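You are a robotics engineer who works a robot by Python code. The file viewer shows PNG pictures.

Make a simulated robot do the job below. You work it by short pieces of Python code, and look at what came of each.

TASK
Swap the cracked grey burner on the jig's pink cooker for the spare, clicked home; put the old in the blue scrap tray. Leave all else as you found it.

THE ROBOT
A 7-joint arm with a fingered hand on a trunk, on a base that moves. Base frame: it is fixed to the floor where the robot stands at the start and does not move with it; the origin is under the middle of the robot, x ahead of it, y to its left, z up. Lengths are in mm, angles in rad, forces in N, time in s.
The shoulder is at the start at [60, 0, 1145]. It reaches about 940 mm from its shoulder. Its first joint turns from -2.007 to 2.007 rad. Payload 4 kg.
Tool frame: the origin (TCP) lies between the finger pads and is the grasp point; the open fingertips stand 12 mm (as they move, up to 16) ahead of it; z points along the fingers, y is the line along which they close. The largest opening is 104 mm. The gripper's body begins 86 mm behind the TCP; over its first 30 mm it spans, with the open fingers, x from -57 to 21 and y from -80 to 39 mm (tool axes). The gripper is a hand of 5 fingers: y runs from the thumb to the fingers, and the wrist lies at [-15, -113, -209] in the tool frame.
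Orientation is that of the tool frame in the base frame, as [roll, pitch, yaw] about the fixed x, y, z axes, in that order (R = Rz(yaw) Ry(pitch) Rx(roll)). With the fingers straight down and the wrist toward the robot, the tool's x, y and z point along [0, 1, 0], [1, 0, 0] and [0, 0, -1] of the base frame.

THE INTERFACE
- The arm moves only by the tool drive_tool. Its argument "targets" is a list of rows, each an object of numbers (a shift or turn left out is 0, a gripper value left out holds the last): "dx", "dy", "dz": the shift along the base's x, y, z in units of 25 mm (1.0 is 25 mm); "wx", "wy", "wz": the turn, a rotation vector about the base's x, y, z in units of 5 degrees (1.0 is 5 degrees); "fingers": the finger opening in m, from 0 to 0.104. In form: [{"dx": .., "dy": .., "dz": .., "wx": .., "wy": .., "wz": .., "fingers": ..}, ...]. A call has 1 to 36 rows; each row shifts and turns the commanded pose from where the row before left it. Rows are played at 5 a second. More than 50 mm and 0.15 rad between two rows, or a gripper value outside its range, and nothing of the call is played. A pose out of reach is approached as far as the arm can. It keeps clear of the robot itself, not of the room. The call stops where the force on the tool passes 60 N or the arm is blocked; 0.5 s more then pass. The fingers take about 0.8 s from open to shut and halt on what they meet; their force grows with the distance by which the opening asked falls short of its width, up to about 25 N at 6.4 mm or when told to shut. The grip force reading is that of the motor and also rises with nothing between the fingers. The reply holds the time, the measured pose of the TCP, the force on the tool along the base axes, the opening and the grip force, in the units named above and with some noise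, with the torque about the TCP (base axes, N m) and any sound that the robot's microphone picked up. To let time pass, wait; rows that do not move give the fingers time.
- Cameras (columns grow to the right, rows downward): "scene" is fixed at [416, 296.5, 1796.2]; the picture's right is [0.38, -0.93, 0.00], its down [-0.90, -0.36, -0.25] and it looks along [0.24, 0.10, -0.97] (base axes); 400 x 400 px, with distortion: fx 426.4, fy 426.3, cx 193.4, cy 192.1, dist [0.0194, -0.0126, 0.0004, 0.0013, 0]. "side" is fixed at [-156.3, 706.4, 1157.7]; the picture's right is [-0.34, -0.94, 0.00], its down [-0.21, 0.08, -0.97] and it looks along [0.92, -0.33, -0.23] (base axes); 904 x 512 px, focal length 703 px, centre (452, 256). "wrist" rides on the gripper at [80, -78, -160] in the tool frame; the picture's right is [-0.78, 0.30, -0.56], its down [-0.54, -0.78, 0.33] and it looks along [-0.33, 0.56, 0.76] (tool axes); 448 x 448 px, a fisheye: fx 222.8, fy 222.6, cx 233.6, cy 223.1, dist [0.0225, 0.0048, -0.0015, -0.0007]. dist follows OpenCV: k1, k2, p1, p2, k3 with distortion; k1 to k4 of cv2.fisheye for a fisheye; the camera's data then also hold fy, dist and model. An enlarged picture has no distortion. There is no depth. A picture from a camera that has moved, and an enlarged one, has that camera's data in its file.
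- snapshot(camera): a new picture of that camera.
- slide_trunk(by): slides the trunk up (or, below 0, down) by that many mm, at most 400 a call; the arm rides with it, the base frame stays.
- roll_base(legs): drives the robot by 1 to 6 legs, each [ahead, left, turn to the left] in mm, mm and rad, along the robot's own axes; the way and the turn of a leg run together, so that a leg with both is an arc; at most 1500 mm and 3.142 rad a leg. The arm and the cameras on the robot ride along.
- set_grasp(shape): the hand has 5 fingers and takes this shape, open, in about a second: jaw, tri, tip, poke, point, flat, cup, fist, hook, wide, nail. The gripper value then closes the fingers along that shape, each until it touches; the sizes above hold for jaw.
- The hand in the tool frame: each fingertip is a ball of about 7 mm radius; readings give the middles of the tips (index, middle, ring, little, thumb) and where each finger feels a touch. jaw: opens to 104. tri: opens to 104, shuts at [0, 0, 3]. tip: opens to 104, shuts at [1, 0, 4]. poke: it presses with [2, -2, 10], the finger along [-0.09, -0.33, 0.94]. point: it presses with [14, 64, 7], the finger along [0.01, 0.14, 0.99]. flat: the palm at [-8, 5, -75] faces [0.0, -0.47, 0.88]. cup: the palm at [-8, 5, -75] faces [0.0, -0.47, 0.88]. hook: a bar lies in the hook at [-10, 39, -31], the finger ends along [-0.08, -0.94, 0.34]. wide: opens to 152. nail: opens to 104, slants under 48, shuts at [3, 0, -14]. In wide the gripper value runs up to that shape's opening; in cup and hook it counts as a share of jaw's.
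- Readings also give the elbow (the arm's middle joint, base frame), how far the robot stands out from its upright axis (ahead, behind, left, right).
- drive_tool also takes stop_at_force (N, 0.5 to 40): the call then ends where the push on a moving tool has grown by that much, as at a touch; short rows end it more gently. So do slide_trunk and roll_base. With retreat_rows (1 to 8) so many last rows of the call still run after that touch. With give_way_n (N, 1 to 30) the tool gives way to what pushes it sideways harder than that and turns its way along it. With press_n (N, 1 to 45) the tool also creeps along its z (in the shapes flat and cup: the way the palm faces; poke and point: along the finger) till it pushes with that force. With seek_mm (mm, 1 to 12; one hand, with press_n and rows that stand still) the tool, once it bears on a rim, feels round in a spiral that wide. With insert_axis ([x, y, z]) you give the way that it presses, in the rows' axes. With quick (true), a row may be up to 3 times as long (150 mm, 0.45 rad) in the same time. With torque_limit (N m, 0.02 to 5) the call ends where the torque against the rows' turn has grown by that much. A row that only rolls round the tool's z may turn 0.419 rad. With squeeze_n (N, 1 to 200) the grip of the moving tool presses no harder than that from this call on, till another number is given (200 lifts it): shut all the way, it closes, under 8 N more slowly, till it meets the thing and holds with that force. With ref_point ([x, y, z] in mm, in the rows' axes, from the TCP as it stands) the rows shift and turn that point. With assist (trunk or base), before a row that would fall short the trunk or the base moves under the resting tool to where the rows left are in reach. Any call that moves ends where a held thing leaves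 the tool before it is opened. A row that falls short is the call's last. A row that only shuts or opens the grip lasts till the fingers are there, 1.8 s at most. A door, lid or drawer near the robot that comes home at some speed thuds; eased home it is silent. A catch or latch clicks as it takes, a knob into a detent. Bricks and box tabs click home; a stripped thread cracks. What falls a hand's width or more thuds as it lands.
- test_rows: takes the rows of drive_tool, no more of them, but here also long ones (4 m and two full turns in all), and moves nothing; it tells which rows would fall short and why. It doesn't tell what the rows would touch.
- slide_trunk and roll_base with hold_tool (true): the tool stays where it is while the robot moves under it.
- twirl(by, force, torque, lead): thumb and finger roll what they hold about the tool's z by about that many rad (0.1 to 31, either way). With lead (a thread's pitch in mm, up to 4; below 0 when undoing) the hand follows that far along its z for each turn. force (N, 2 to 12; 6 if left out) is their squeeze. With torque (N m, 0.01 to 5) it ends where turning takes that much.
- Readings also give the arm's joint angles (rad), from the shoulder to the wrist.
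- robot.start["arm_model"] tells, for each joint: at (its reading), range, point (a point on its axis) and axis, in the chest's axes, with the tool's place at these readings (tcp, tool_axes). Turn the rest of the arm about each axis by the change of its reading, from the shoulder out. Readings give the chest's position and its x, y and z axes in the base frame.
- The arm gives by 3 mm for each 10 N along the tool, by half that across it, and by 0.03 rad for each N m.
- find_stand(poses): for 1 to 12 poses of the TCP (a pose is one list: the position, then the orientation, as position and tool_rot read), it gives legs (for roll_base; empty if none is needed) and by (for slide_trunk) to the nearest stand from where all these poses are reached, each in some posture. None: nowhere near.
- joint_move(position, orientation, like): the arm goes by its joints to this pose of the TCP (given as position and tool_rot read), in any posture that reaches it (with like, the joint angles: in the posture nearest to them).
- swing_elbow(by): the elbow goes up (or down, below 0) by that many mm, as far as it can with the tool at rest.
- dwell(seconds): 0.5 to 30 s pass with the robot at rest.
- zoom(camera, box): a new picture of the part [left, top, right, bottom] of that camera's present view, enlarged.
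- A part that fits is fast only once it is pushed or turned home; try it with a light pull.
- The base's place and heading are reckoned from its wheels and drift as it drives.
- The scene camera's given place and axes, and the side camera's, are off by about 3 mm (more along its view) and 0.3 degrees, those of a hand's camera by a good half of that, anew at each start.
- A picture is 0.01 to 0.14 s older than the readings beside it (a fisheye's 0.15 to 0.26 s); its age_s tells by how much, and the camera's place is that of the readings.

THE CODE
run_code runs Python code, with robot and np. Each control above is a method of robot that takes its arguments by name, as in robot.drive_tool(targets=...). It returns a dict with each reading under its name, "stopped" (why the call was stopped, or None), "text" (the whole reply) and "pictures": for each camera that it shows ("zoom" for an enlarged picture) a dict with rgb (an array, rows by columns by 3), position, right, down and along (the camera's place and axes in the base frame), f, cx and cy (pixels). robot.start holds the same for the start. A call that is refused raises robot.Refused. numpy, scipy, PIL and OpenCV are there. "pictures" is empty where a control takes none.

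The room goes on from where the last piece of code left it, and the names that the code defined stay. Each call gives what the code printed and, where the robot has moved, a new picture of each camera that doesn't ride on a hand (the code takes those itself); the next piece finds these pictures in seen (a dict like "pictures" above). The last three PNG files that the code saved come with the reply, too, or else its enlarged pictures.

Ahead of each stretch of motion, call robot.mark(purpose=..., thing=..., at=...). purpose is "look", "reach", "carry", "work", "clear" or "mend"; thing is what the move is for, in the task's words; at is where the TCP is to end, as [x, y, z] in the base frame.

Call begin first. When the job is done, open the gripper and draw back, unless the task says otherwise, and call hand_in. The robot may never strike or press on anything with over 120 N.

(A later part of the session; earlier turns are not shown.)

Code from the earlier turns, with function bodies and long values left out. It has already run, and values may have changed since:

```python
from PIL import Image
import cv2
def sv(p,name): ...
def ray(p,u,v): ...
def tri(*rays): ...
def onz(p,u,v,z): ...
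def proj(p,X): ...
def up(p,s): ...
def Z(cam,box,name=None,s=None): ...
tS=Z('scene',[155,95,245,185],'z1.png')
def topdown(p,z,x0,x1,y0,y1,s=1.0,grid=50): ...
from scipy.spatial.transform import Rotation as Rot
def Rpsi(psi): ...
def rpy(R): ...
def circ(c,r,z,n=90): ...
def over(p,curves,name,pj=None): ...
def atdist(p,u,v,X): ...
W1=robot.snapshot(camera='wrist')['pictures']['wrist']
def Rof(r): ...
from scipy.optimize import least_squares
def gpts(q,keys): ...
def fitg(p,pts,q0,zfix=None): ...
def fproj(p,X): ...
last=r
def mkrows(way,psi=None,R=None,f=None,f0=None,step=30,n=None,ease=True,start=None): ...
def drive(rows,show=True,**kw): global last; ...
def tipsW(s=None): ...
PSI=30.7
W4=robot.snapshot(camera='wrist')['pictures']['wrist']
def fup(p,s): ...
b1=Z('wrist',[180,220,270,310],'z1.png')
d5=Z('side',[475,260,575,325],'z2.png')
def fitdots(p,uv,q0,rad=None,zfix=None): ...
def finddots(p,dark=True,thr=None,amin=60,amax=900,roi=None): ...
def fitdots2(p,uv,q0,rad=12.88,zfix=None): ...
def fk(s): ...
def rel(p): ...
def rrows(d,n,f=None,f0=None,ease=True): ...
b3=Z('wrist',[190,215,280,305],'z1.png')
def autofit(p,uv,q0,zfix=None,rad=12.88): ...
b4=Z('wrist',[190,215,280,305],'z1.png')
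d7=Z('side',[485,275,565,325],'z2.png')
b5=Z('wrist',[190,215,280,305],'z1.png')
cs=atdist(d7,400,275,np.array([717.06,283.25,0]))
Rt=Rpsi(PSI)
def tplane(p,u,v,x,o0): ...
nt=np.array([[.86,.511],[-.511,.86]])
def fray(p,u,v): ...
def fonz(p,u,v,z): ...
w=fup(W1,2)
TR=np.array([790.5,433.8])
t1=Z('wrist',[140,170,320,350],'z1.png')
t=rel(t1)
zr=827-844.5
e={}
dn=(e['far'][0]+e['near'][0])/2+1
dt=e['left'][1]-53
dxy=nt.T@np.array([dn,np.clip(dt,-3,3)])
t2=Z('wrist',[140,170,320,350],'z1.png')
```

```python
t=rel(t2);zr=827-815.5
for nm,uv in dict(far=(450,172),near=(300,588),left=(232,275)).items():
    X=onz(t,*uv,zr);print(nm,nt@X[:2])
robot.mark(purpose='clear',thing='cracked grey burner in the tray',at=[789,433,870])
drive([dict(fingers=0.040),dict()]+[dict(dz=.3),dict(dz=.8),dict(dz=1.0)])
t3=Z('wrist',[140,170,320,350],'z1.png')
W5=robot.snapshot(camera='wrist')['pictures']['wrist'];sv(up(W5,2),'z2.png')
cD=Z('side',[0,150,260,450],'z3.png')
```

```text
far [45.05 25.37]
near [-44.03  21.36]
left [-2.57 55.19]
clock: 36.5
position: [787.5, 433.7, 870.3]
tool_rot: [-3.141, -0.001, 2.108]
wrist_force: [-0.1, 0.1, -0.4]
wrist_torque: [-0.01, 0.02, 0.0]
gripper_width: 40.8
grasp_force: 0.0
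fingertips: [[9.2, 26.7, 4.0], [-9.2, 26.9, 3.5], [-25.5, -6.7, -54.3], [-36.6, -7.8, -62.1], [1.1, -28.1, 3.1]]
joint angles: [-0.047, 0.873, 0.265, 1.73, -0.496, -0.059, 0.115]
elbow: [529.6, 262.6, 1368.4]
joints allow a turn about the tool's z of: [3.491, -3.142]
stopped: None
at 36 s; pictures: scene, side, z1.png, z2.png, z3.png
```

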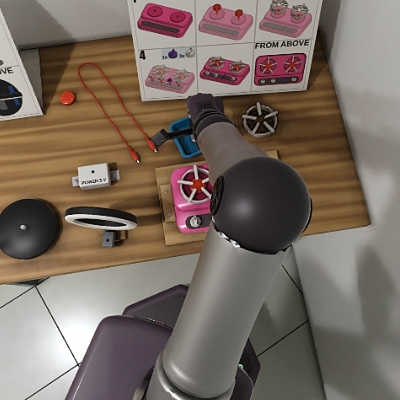

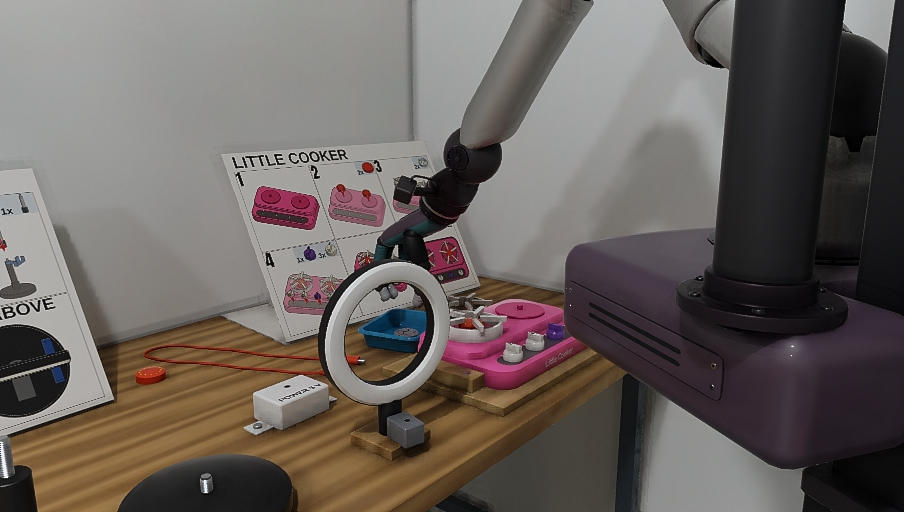

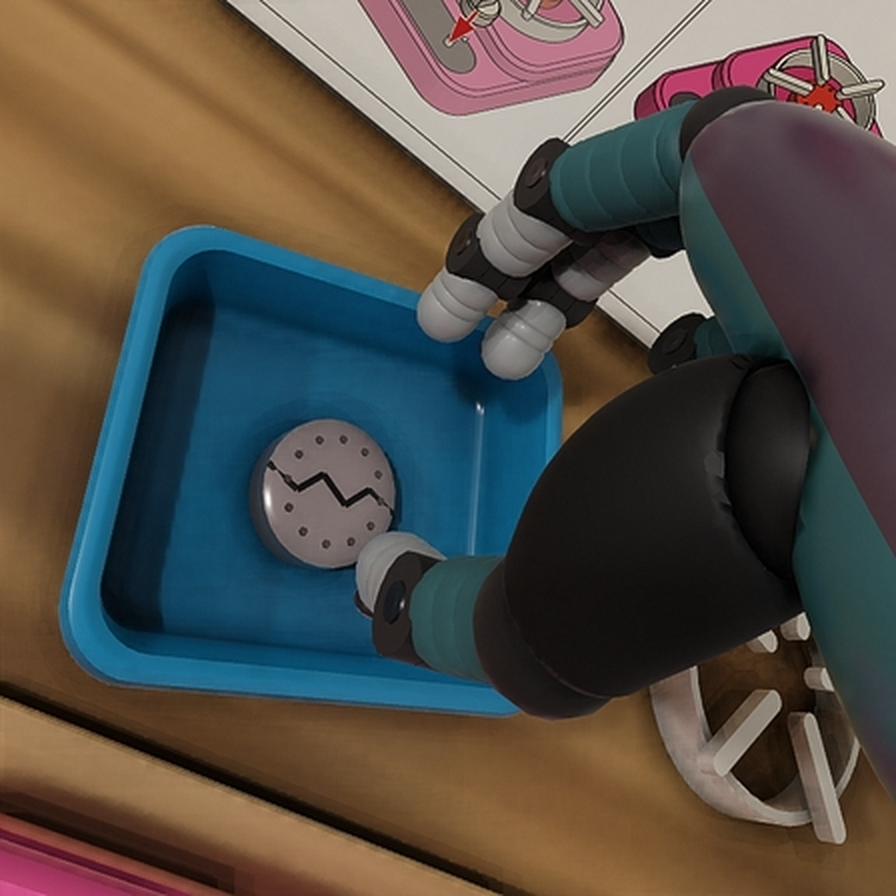

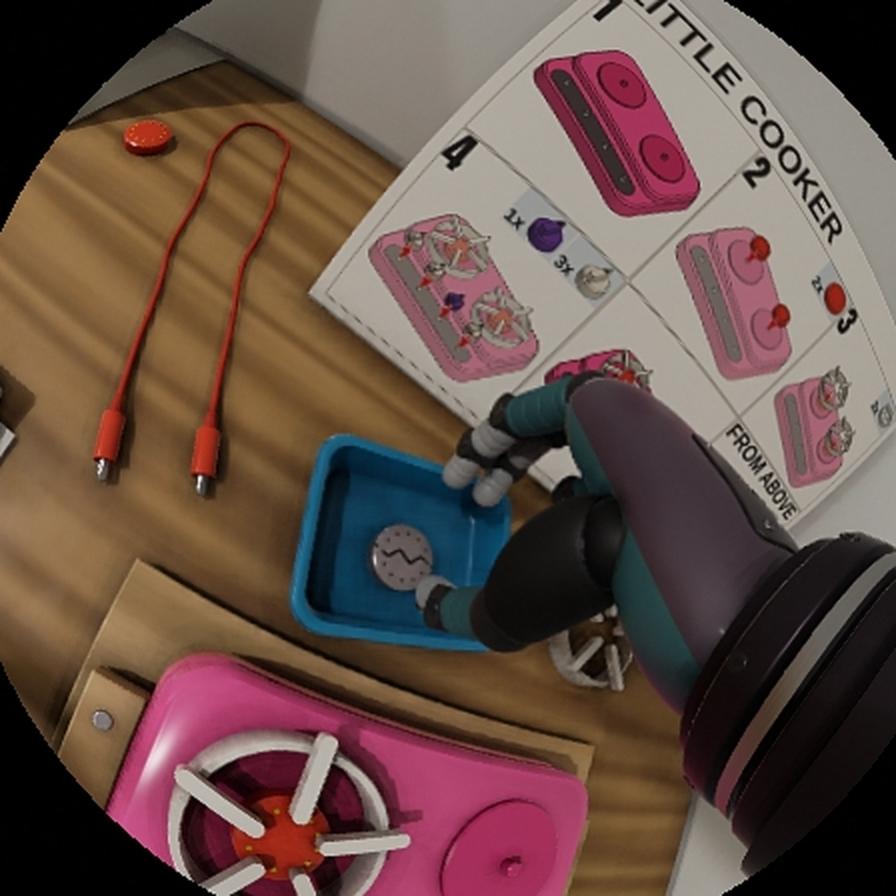

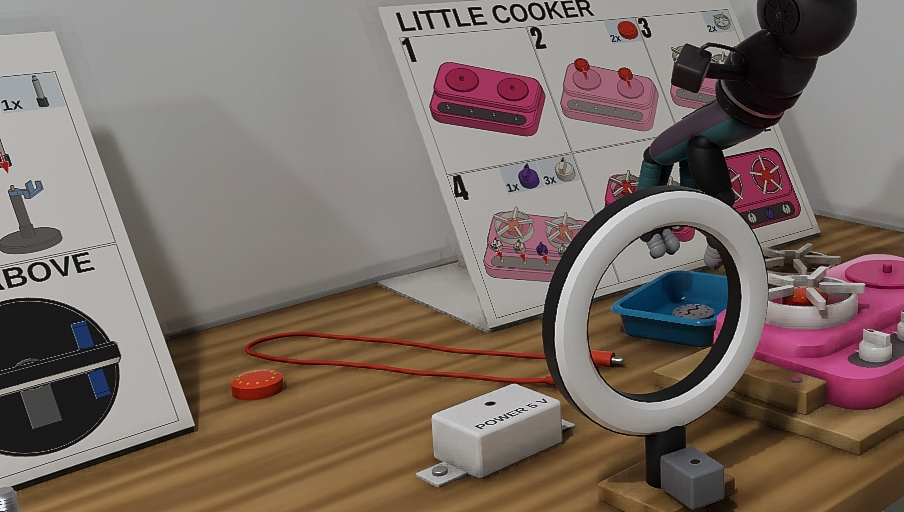

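```python
print('spare',fonz(fup(W5,2),148,133,812.5))
SP=np.array([758.,773.])
robot.mark(purpose='reach',thing='spare red burner',at=[758,773,813])
rows=mkrows([[745,560,895],[SP[0]-4,SP[1]-8,892],[SP[0],SP[1],842]],psi=35.3,f=48,f0=40,step=36)
tr=robot.test_rows(targets=rows)['text'];print(len(rows),tr)
assert 'every row is in reach' in tr
drive(rows)
s1=Z('wrist',[180,220,270,310],'z1.png');e1=Z('side',[100,325,210,395],'z2.png')
dd=finddots(s1,dark=False);print(len(dd),autofit(rel(s1),dd,[0,0,-29]),autofit(s1,dd,[0,0,813]))
tS2=Z('scene',[155,95,245,185],'z3.png')
```

```text
spare [760.08 774.28 812.5 ]
14 every row is in reach
fingertips at the last pose, as now bent (base frame): [[776.0, 795.0, 836.0], [786.0, 780.0, 837.0], [767.0, 747.0, 895.0], [773.0, 738.0, 902.0], [736.0, 756.0, 837.0]]
clock: 40.0
position: [758.4, 771.0, 839.8]
tool_rot: [-3.141, 0.002, 2.187]
wrist_force: [-0.2, 0.1, 0.2]
wrist_torque: [0.02, -0.01, 0.0]
gripper_width: 46.4
grasp_force: 0.1
fingertips: [[9.1, 30.4, 3.7], [-8.8, 31.1, 3.8], [-25.5, -6.7, -54.3], [-36.6, -7.8, -62.1], [-1.0, -32.4, 2.8]]
joint angles: [-0.878, 1.21, -0.112, 1.033, -0.171, 0.274, 0.396]
elbow: [470.9, 502.8, 1268.3]
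joints allow a turn about the tool's z of: [1.222, -1.222]
stopped: None

12 (array([  1.27,   2.51, -30.07,   5.65]), 0.24288837284422016) (array([760.55, 773.01, 810.49,   5.65]), 0.24288842952927325)
at 40 s; pictures: scene, side, z1.png, z2.png, z3.png
```

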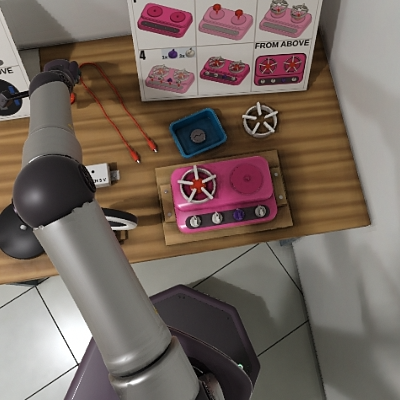

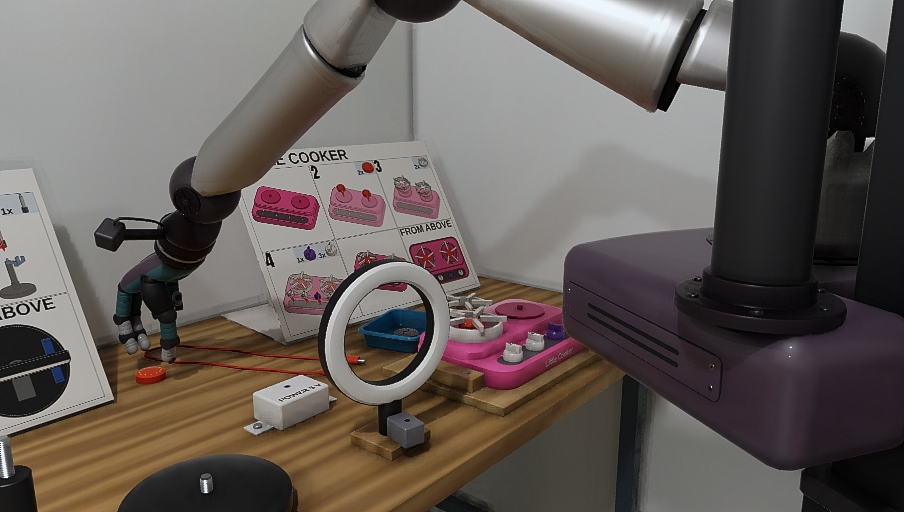

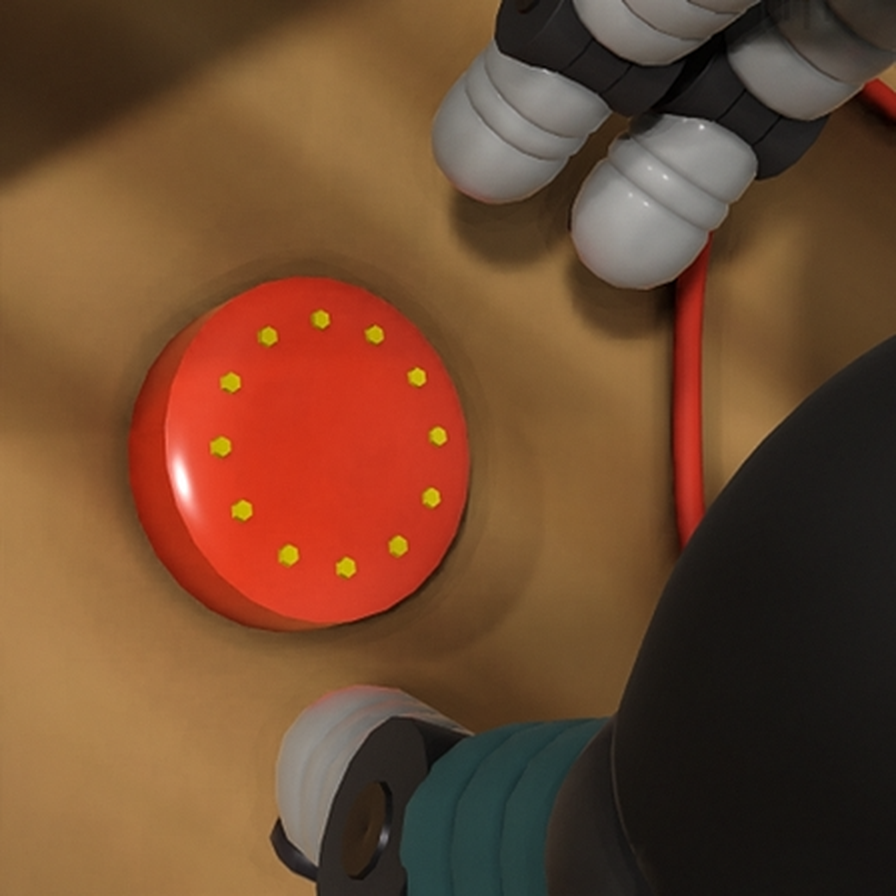

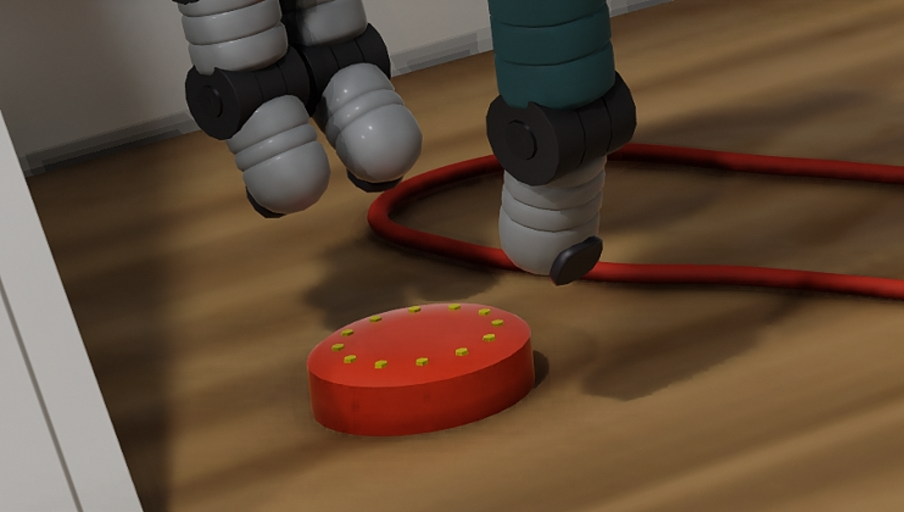

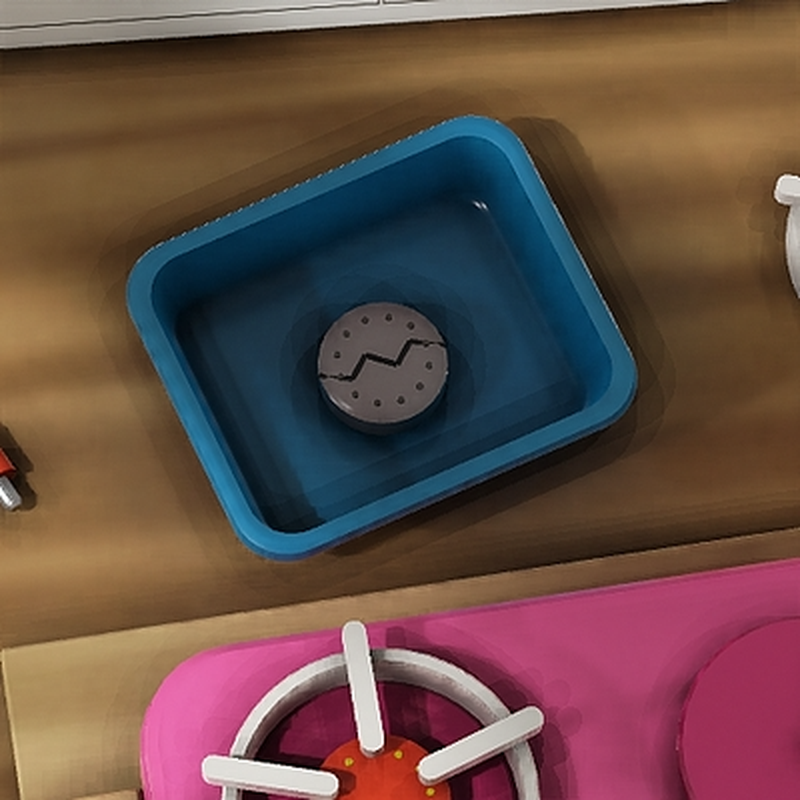

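```python
q,e=autofit(rel(s1),dd,[0,0,-29])
drive(rrows([q[0],q[1],q[2]+1.2],5),stop_at_force=3)
s2=Z('wrist',[190,215,280,305],'z1.png')
dd=finddots(s2,dark=False);q2,e=autofit(rel(s2),dd,[0,0,-1]);print(len(dd),q2,e)
e2=Z('side',[100,325,210,395],'z2.png')
```

```text
clock: 42.2
position: [760.4, 773.3, 812.3]
tool_rot: [-3.14, 0.002, 2.188]
wrist_force: [-0.4, 0.0, 1.5]
wrist_torque: [-0.01, -0.01, -0.02]
gripper_width: 47.3
grasp_force: 0.0
fingertips: [[9.1, 30.4, 3.7], [-8.8, 31.1, 3.8], [-25.5, -6.7, -54.3], [-36.6, -7.8, -62.1], [-1.2, -30.9, 2.2]]
touch: [-, -, -, -, [3.3, -35.9, 12.3]]
joint angles: [-0.88, 1.283, -0.117, 0.979, -0.168, 0.258, 0.405]
elbow: [478.3, 509.5, 1244.6]
joints allow a turn about the tool's z of: [1.047, -1.222]
stopped in row 5: the force on the tool changed by as much as was asked; the commanded pose now lies on the row's line, as far along as the tool got
stopped: stopped in row 5: the force on the tool changed by as much as was asked; the commanded pose now lies on the row's line, as far along as the tool got

12 [-1.21 -0.69 -0.39  5.17] 0.6234272360989053
at 42 s; pictures: scene, side, z1.png, z2.png
```

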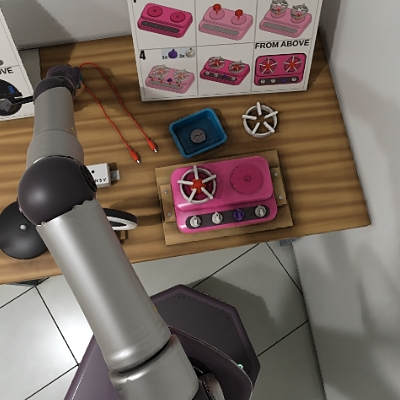

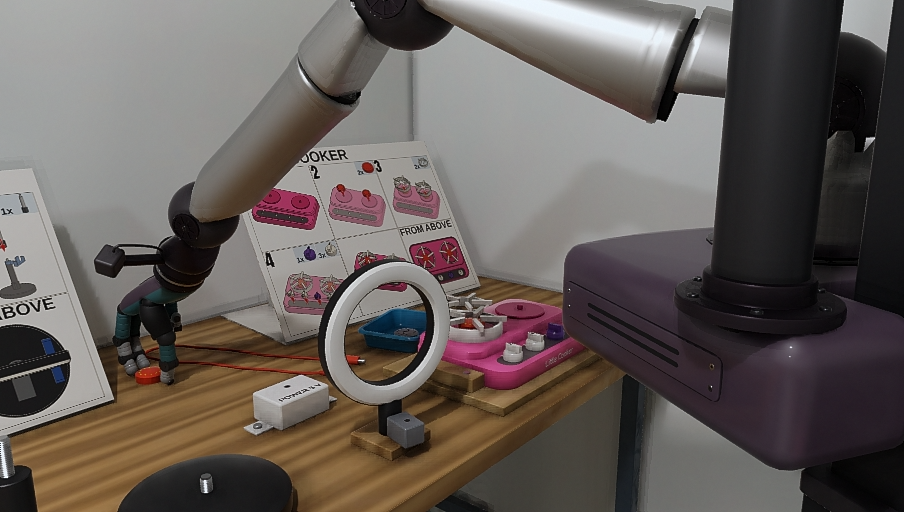

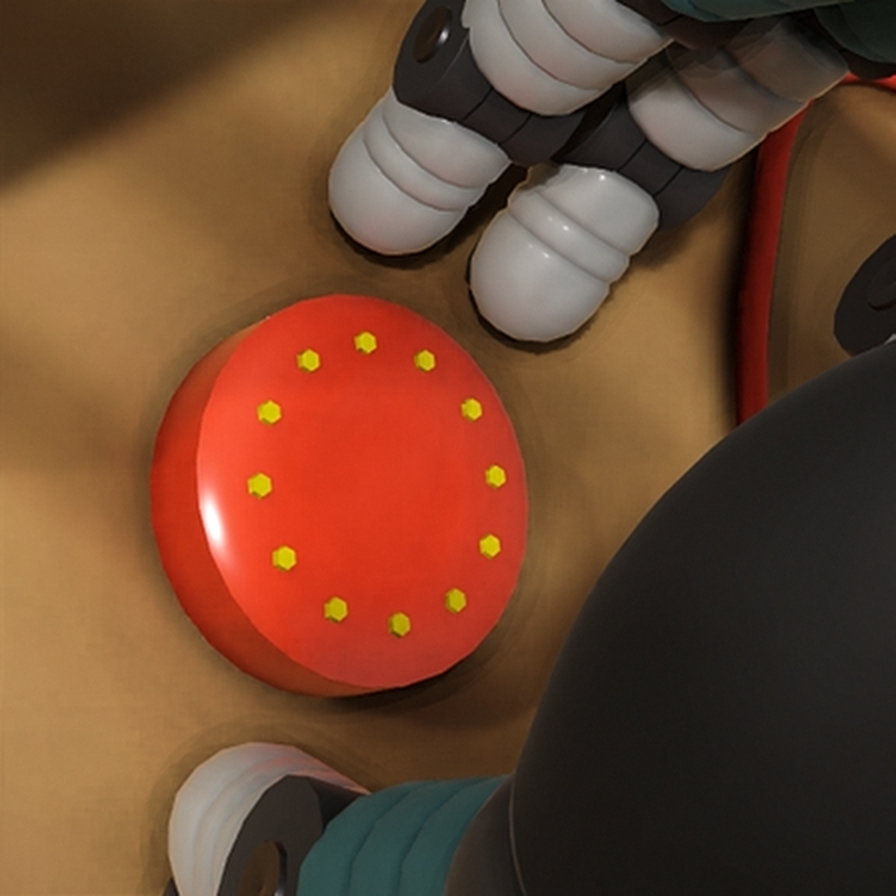

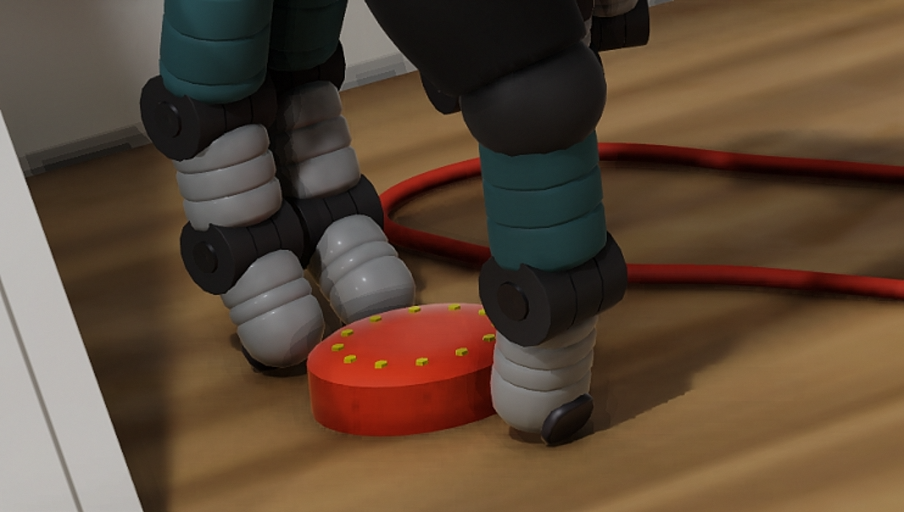

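```python
drive([dict(fingers=0.037,dz=.04),dict(fingers=0.020),dict(),dict()])
s3=Z('wrist',[190,215,280,305])
dd=finddots(s3,dark=False);print(len(dd),autofit(rel(s3),dd,[0,0,-1]))
robot.mark(purpose='carry',thing='spare red burner to the peg of the pink cooker',at=[714,280,878])
assert last['grasp_force']>15 and last['gripper_width']>24
drive([dict(dz=.25),dict(dz=.6),dict(dz=.8)])
s4=Z('wrist',[190,215,280,305],'z1.png')
dd=finddots(s4,dark=False);print(len(dd),autofit(rel(s4),dd,[0,0,-1]))
e3=Z('side',[100,310,210,390],'z2.png')
```

```text
clock: 43.5
position: [760.0, 773.2, 812.8]
tool_rot: [-3.14, 0.003, 2.186]
wrist_force: [-0.5, -0.8, 0.0]
mean force: [0.55, 0.02, 0.18]
wrist_torque: [-0.03, -0.03, 0.02]
gripper_width: 27.7
grasp_force: 17.8
fingertips: [[9.7, 20.8, 3.4], [-9.0, 20.4, 3.9], [-25.6, -7.1, -61.7], [-35.9, -6.8, -66.6], [-1.3, -22.4, 2.3]]
touch: [[8.8, 17.5, 3.4], [-6.0, 15.9, 4.5], -, -, [-0.2, -17.3, 2.7]]
joint angles: [-0.881, 1.279, -0.119, 0.983, -0.168, 0.255, 0.407]
elbow: [475.6, 509.2, 1248.2]
joints allow a turn about the tool's z of: [1.047, -1.222]
stopped: None

12 (array([-2.6 ,  0.41,  0.48,  8.13]), 2.2828717038476896)
clock: 45.3
position: [760.5, 773.3, 854.8]
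tool_rot: [-3.14, 0.003, 2.186]
wrist_force: [0.6, -1.4, 0.5]
wrist_torque: [-0.01, -0.01, -0.03]
gripper_width: 27.6
grasp_force: 17.4
fingertips: [[7.3, 22.0, 3.8], [-9.0, 20.4, 3.9], [-25.0, -5.1, -64.9], [-37.1, -4.5, -70.6], [0.3, -21.7, 2.8]]
touch: [[7.8, 17.0, 4.6], [-6.7, 16.0, 4.0], -, -, [0.9, -17.7, 3.7]]
joint angles: [-0.874, 1.189, -0.105, 1.028, -0.168, 0.3, 0.386]
elbow: [471.2, 501.3, 1273.1]
joints allow a turn about the tool's z of: [1.222, -1.222]
stopped: None

12 (array([-2.05, -0.05, -0.42,  6.16]), 1.651547164077897)
at 45 s; pictures: scene, side, z1.png, z2.png
```

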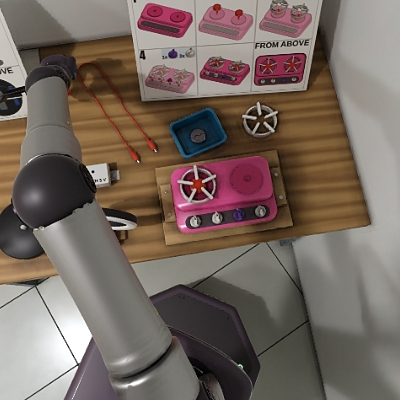

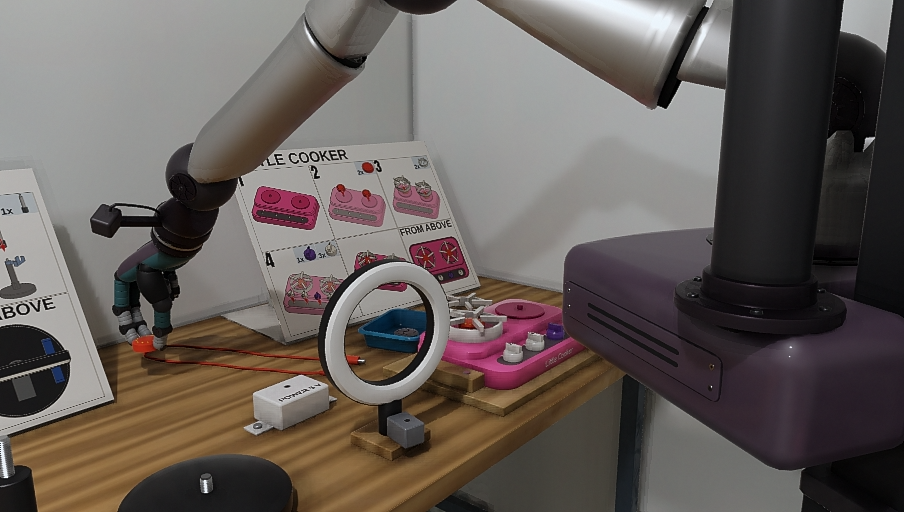

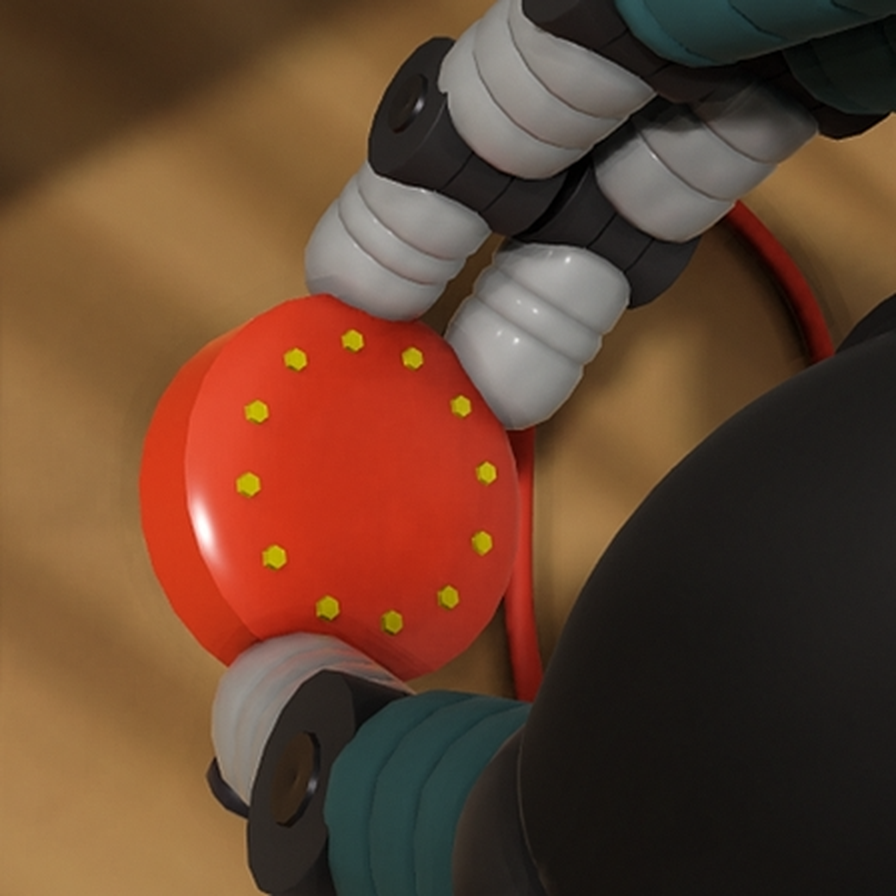

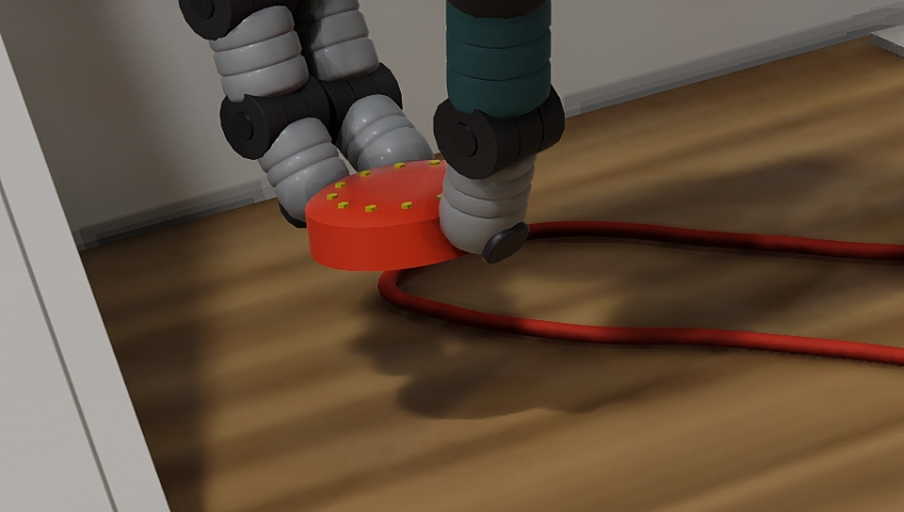

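```python
def fit6(p,uv,rad=12.88,z0=-1):
    q,_=autofit(p,uv,[0,0,z0]);uv=np.array(uv)
    X=np.array([onz(p,u,v,q[2]) for u,v in uv])[:,:2]
    k=np.round((np.degrees(np.arctan2(*(X-q[:2]).T[::-1]))-q[3])/30)
    def f(w):
        a=np.radians(w[3]+30*k);L=np.stack([rad*np.cos(a),rad*np.sin(a),0*a],1)
        return (proj(p,w[:3]+L@Rot.from_rotvec(np.radians([w[4],w[5],0])).as_matrix().T)-uv).ravel()
    s=least_squares(f,[*q,0,0]);return s.x,float(np.abs(s.fun).max())
for nm,p,dk in (('old on peg',b3,True),('old gripped',b4,True),('old pulled',b5,True),('spare on bench',s2,False),('spare held',s4,False)):
    print(nm,fit6(rel(p),finddots(p,dark=dk)))
PEG=np.array([713.8,279.8])
rows=mkrows([[748,735,905],[735,540,925],[PEG[0]+3,PEG[1]+15,922],[PEG[0]+1.5,PEG[1],888]],psi=PSI,step=40)
tr=robot.test_rows(targets=rows)['text'];print(len(rows),tr)
print(np.array(last['position'])+np.cumsum([[q['dx'],q['dy'],q['dz']] for q in rows],0)*25)
```

```text
old on peg (array([-1.29,  0.82, -0.64,  0.92,  0.05, -0.2 ]), 0.14902397963476233)
old gripped (array([-0.84,  0.24, -0.17,  1.  ,  0.13, -0.19]), 0.39636663709427467)
old pulled (array([-0.29,  0.26, -0.34,  0.03,  0.18,  0.66]), 0.24238985755624753)
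spare on bench (array([-1.05, -0.72, -0.63,  5.16, -0.11, -0.3 ]), 0.48461960836573326)
spare held (array([-1.92, -0.06, -0.61,  5.72, -1.63, -0.01]), 0.6395795689916213)
18 every row is in reach
fingertips at the last pose, as now bent (base frame): [[729.0, 299.0, 884.0], [736.0, 283.0, 884.0], [723.0, 257.0, 953.0], [729.0, 246.0, 959.0], [696.0, 270.0, 885.0]]
[[757.91 765.35 865.22]
 [754.29 753.44 879.58]
 [750.43 734.52 893.59]
 [747.19 708.28 903.24]
 [744.4  677.33 909.77]
 [741.88 643.15 914.42]
 [739.42 606.68 917.84]
 [736.81 568.73 920.45]
 [734.09 530.03 922.27]
 [731.31 491.3  923.32]
 [728.55 453.27 923.7 ]
 [725.84 416.66 923.49]
 [723.28 382.17 922.68]
 [720.92 350.55 920.94]
 [718.81 322.57 917.98]
 [717.03 299.43 912.22]
 [715.85 285.38 900.11]
 [715.3  279.8  888.  ]]
at 45 s; pictures: scene, side
```

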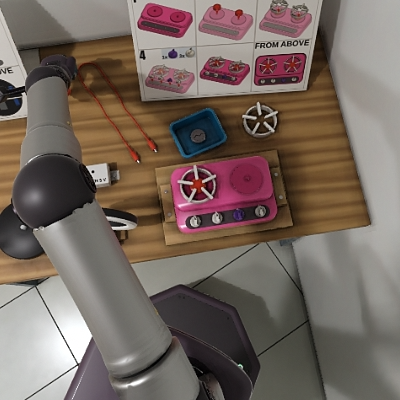

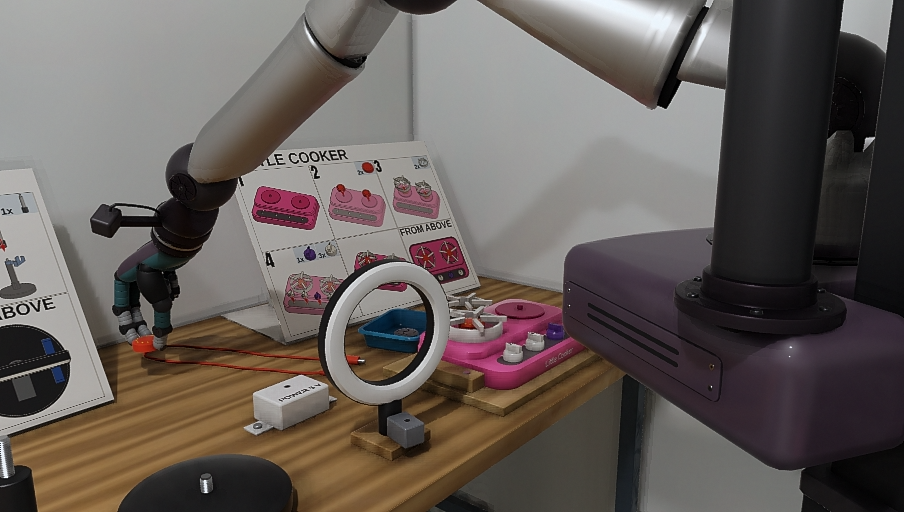

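```python
drive(rows)
h1=Z('wrist',[160,205,280,325],'z1.png');h1c=Z('wrist',[190,215,280,305])
k1=Z('side',[485,265,565,325],'z2.png')
print(fit6(rel(h1c),finddots(h1c,dark=False)))
```

```text
clock: 50.2
position: [714.9, 280.8, 886.4]
tool_rot: [3.139, 0.004, 2.11]
wrist_force: [-0.3, -0.5, 0.2]
wrist_torque: [0.0, -0.03, -0.01]
gripper_width: 27.6
grasp_force: 17.4
fingertips: [[9.8, 21.8, 4.0], [-9.4, 18.8, 2.9], [-26.1, -4.9, -65.1], [-37.1, -4.5, -70.6], [0.3, -21.7, 2.8]]
touch: [[9.3, 17.5, 4.1], [-6.4, 16.0, 2.8], -, -, [1.4, -16.9, 3.6]]
joint angles: [0.616, 0.791, 0.593, 2.037, -0.654, -0.082, -0.159]
elbow: [460.9, 106.8, 1391.0]
joints allow a turn about the tool's z of: [4.189, -3.316]
stopped: None

(array([-2.18,  0.6 , -0.56,  1.94, -2.39, -1.21]), 0.5015198509925654)
at 50 s; pictures: scene, side, z1.png, z2.png
```

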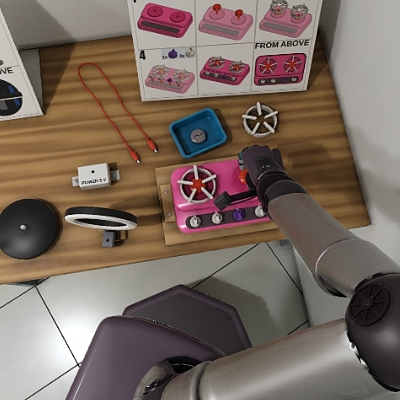

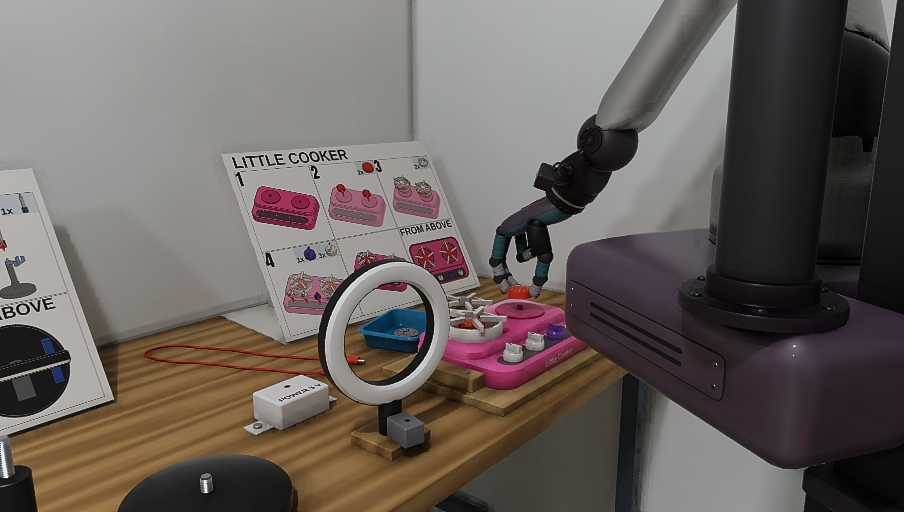

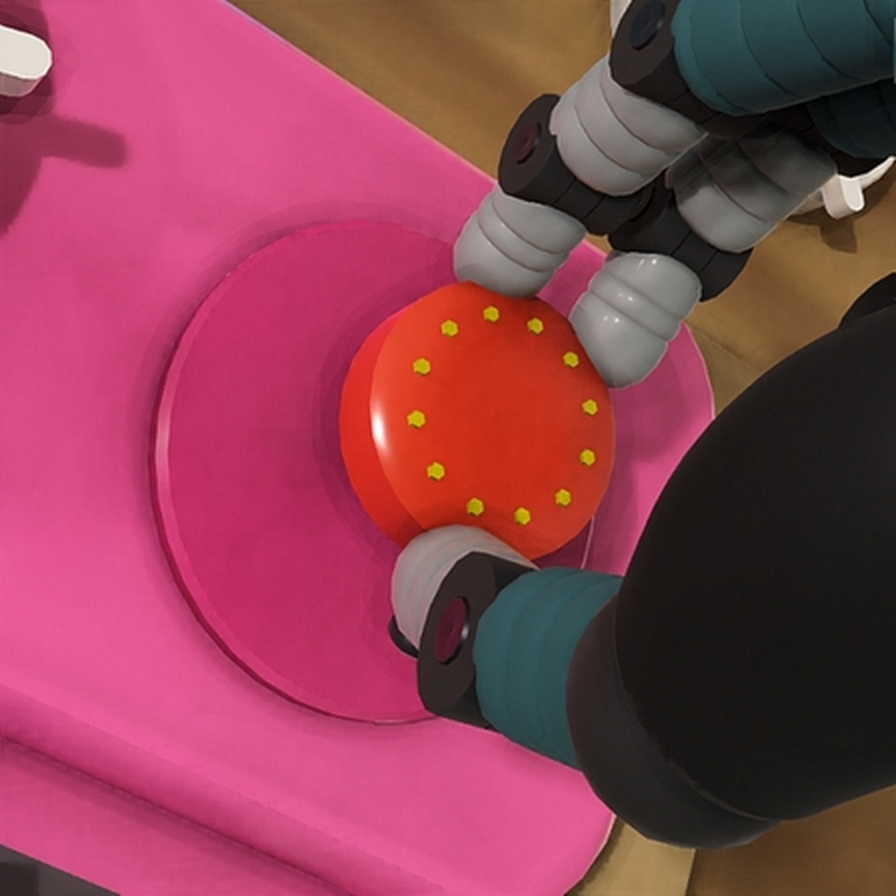

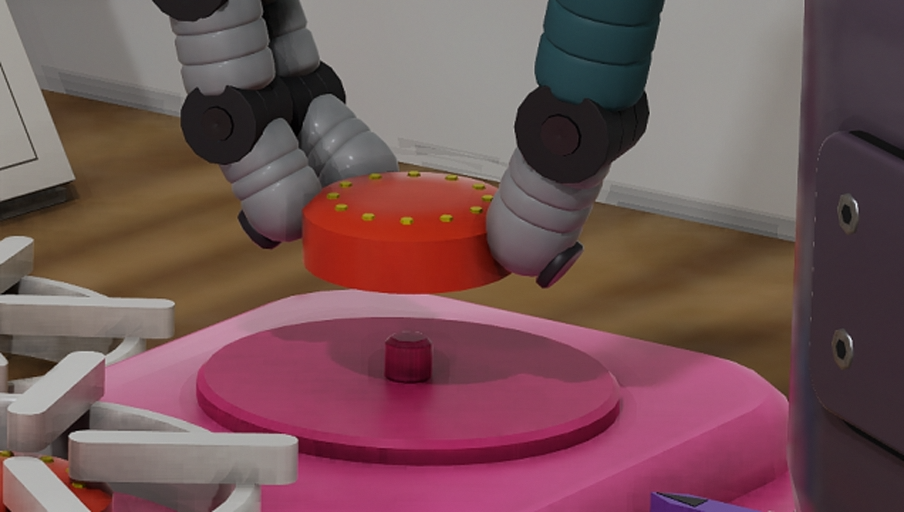

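```python
from scipy.ndimage import gaussian_filter, map_coordinates
def polar(p,cx,cy,z,rs=np.arange(30,40,.05),As=np.arange(0,360,2.)):
    A,Rr=np.meshgrid(np.radians(As),rs)
    uv=proj(p,np.stack([cx+Rr.ravel()*np.cos(A.ravel()),cy+Rr.ravel()*np.sin(A.ravel()),np.full(A.size,z)],1)).reshape(*A.shape,2).astype(np.float32)
    return cv2.remap(p['rgb'],uv[...,0],uv[...,1],cv2.INTER_CUBIC)
qb,_=autofit(rel(b1),finddots(b1),[0,0,-22]);print(qb)
As=np.arange(0,360,.4)
A_=polar(rel(b1),qb[0],qb[1],qb[2]-11.3,As=As)
zc=-0.56-(886.9-865.2)
B_=polar(rel(h1),-1.5,-0.5,zc-11.3,As=As)
im=np.vstack([A_,B_]).copy()
for k in range(0,400,20): im[k,::6]=(0,255,0)
Image.fromarray(im).resize((1350,800)).save('z1.png')
# side camera: the spare's dots against the old burner's place on the peg
dk=finddots(k1,dark=False,amin=20,amax=300);print(np.array(dk))
do=finddots(d5,amin=20,amax=200);print(np.array(do))
```

```text
[  1.05  -3.22 -22.61   0.89]
[[445.43 217.32]]
[[ 44.42 398.31]
 [ 75.61 449.94]]
at 50 s; pictures: z1.png
```

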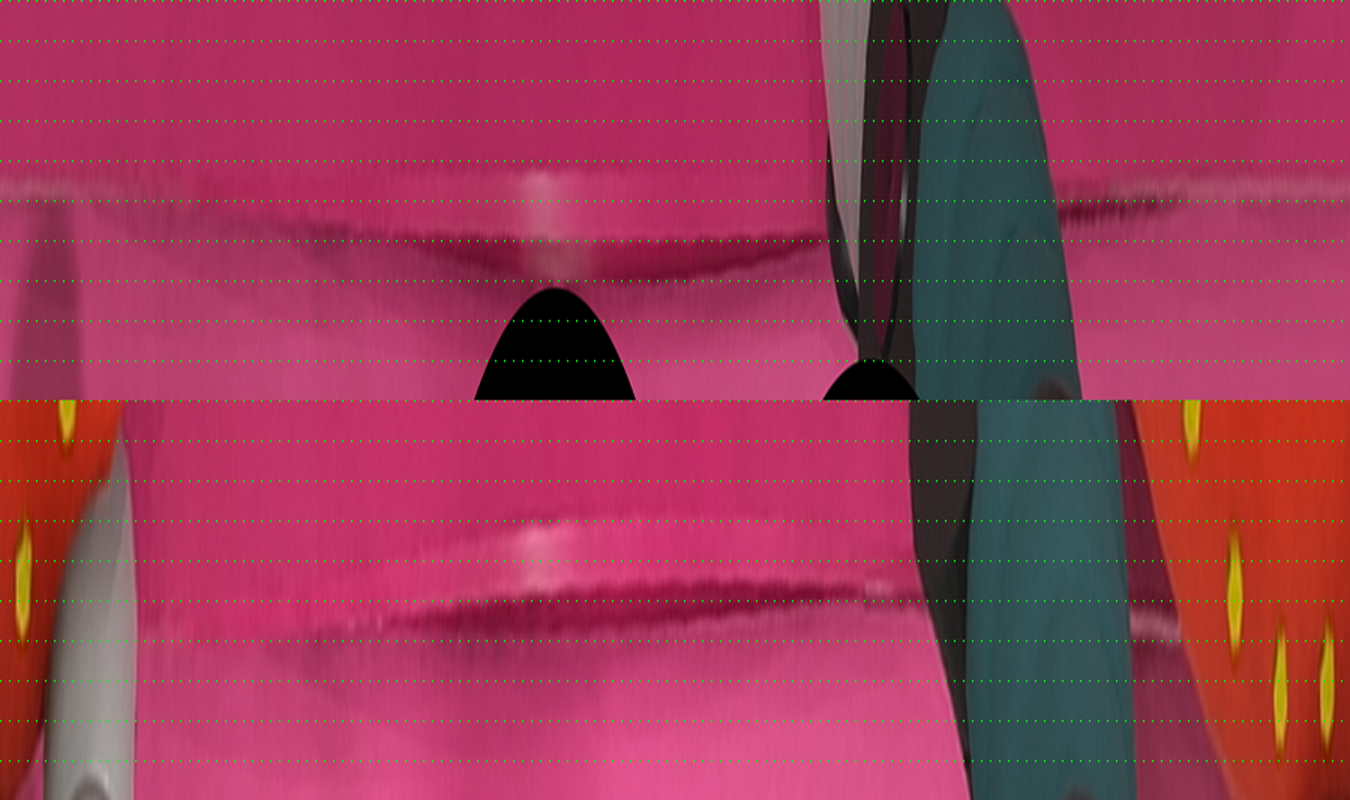

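```python
rows=rrows([2.1,-1.15,-12.5],3)
for w in rows: w['wx']=2.4/5/3; w['wy']=1.2/5/3
drive(rows+[dict()])
h2=Z('wrist',[160,205,280,325]);h2c=Z('wrist',[190,215,280,305])
k2=Z('side',[485,275,565,325],'z2.png')
w6,e=fit6(rel(h2c),finddots(h2c,dark=False));print(w6,e)
B_=polar(rel(h2),w6[0],w6[1],w6[2]-9.2-11.3,As=As)
im=np.vstack([A_,B_]).copy()
for k in range(0,400,20): im[k,::6]=(0,255,0)
Image.fromarray(im).resize((1350,800)).save('z1.png')
```

```text
clock: 51.2
position: [716.3, 281.2, 874.7]
tool_rot: [3.131, -0.049, 2.108]
wrist_force: [-0.3, -0.5, 0.5]
wrist_torque: [0.01, 0.03, 0.0]
gripper_width: 26.8
grasp_force: 17.2
fingertips: [[8.7, 22.2, 3.8], [-10.8, 20.4, 3.7], [-26.1, -4.9, -65.1], [-37.1, -4.5, -70.6], [0.3, -21.7, 2.8]]
touch: [[8.1, 17.3, 3.5], [-6.1, 16.6, 4.4], -, -, [1.4, -17.4, 2.9]]
joint angles: [0.682, 0.869, 0.653, 2.002, -0.684, -0.051, -0.169]
elbow: [464.9, 81.7, 1372.7]
joints allow a turn about the tool's z of: [4.189, -3.316]
stopped: None

[-2.23  0.68 -0.5   1.61  0.2   0.09] 0.37697539875023267
at 51 s; pictures: scene, side, z2.png, z1.png
```

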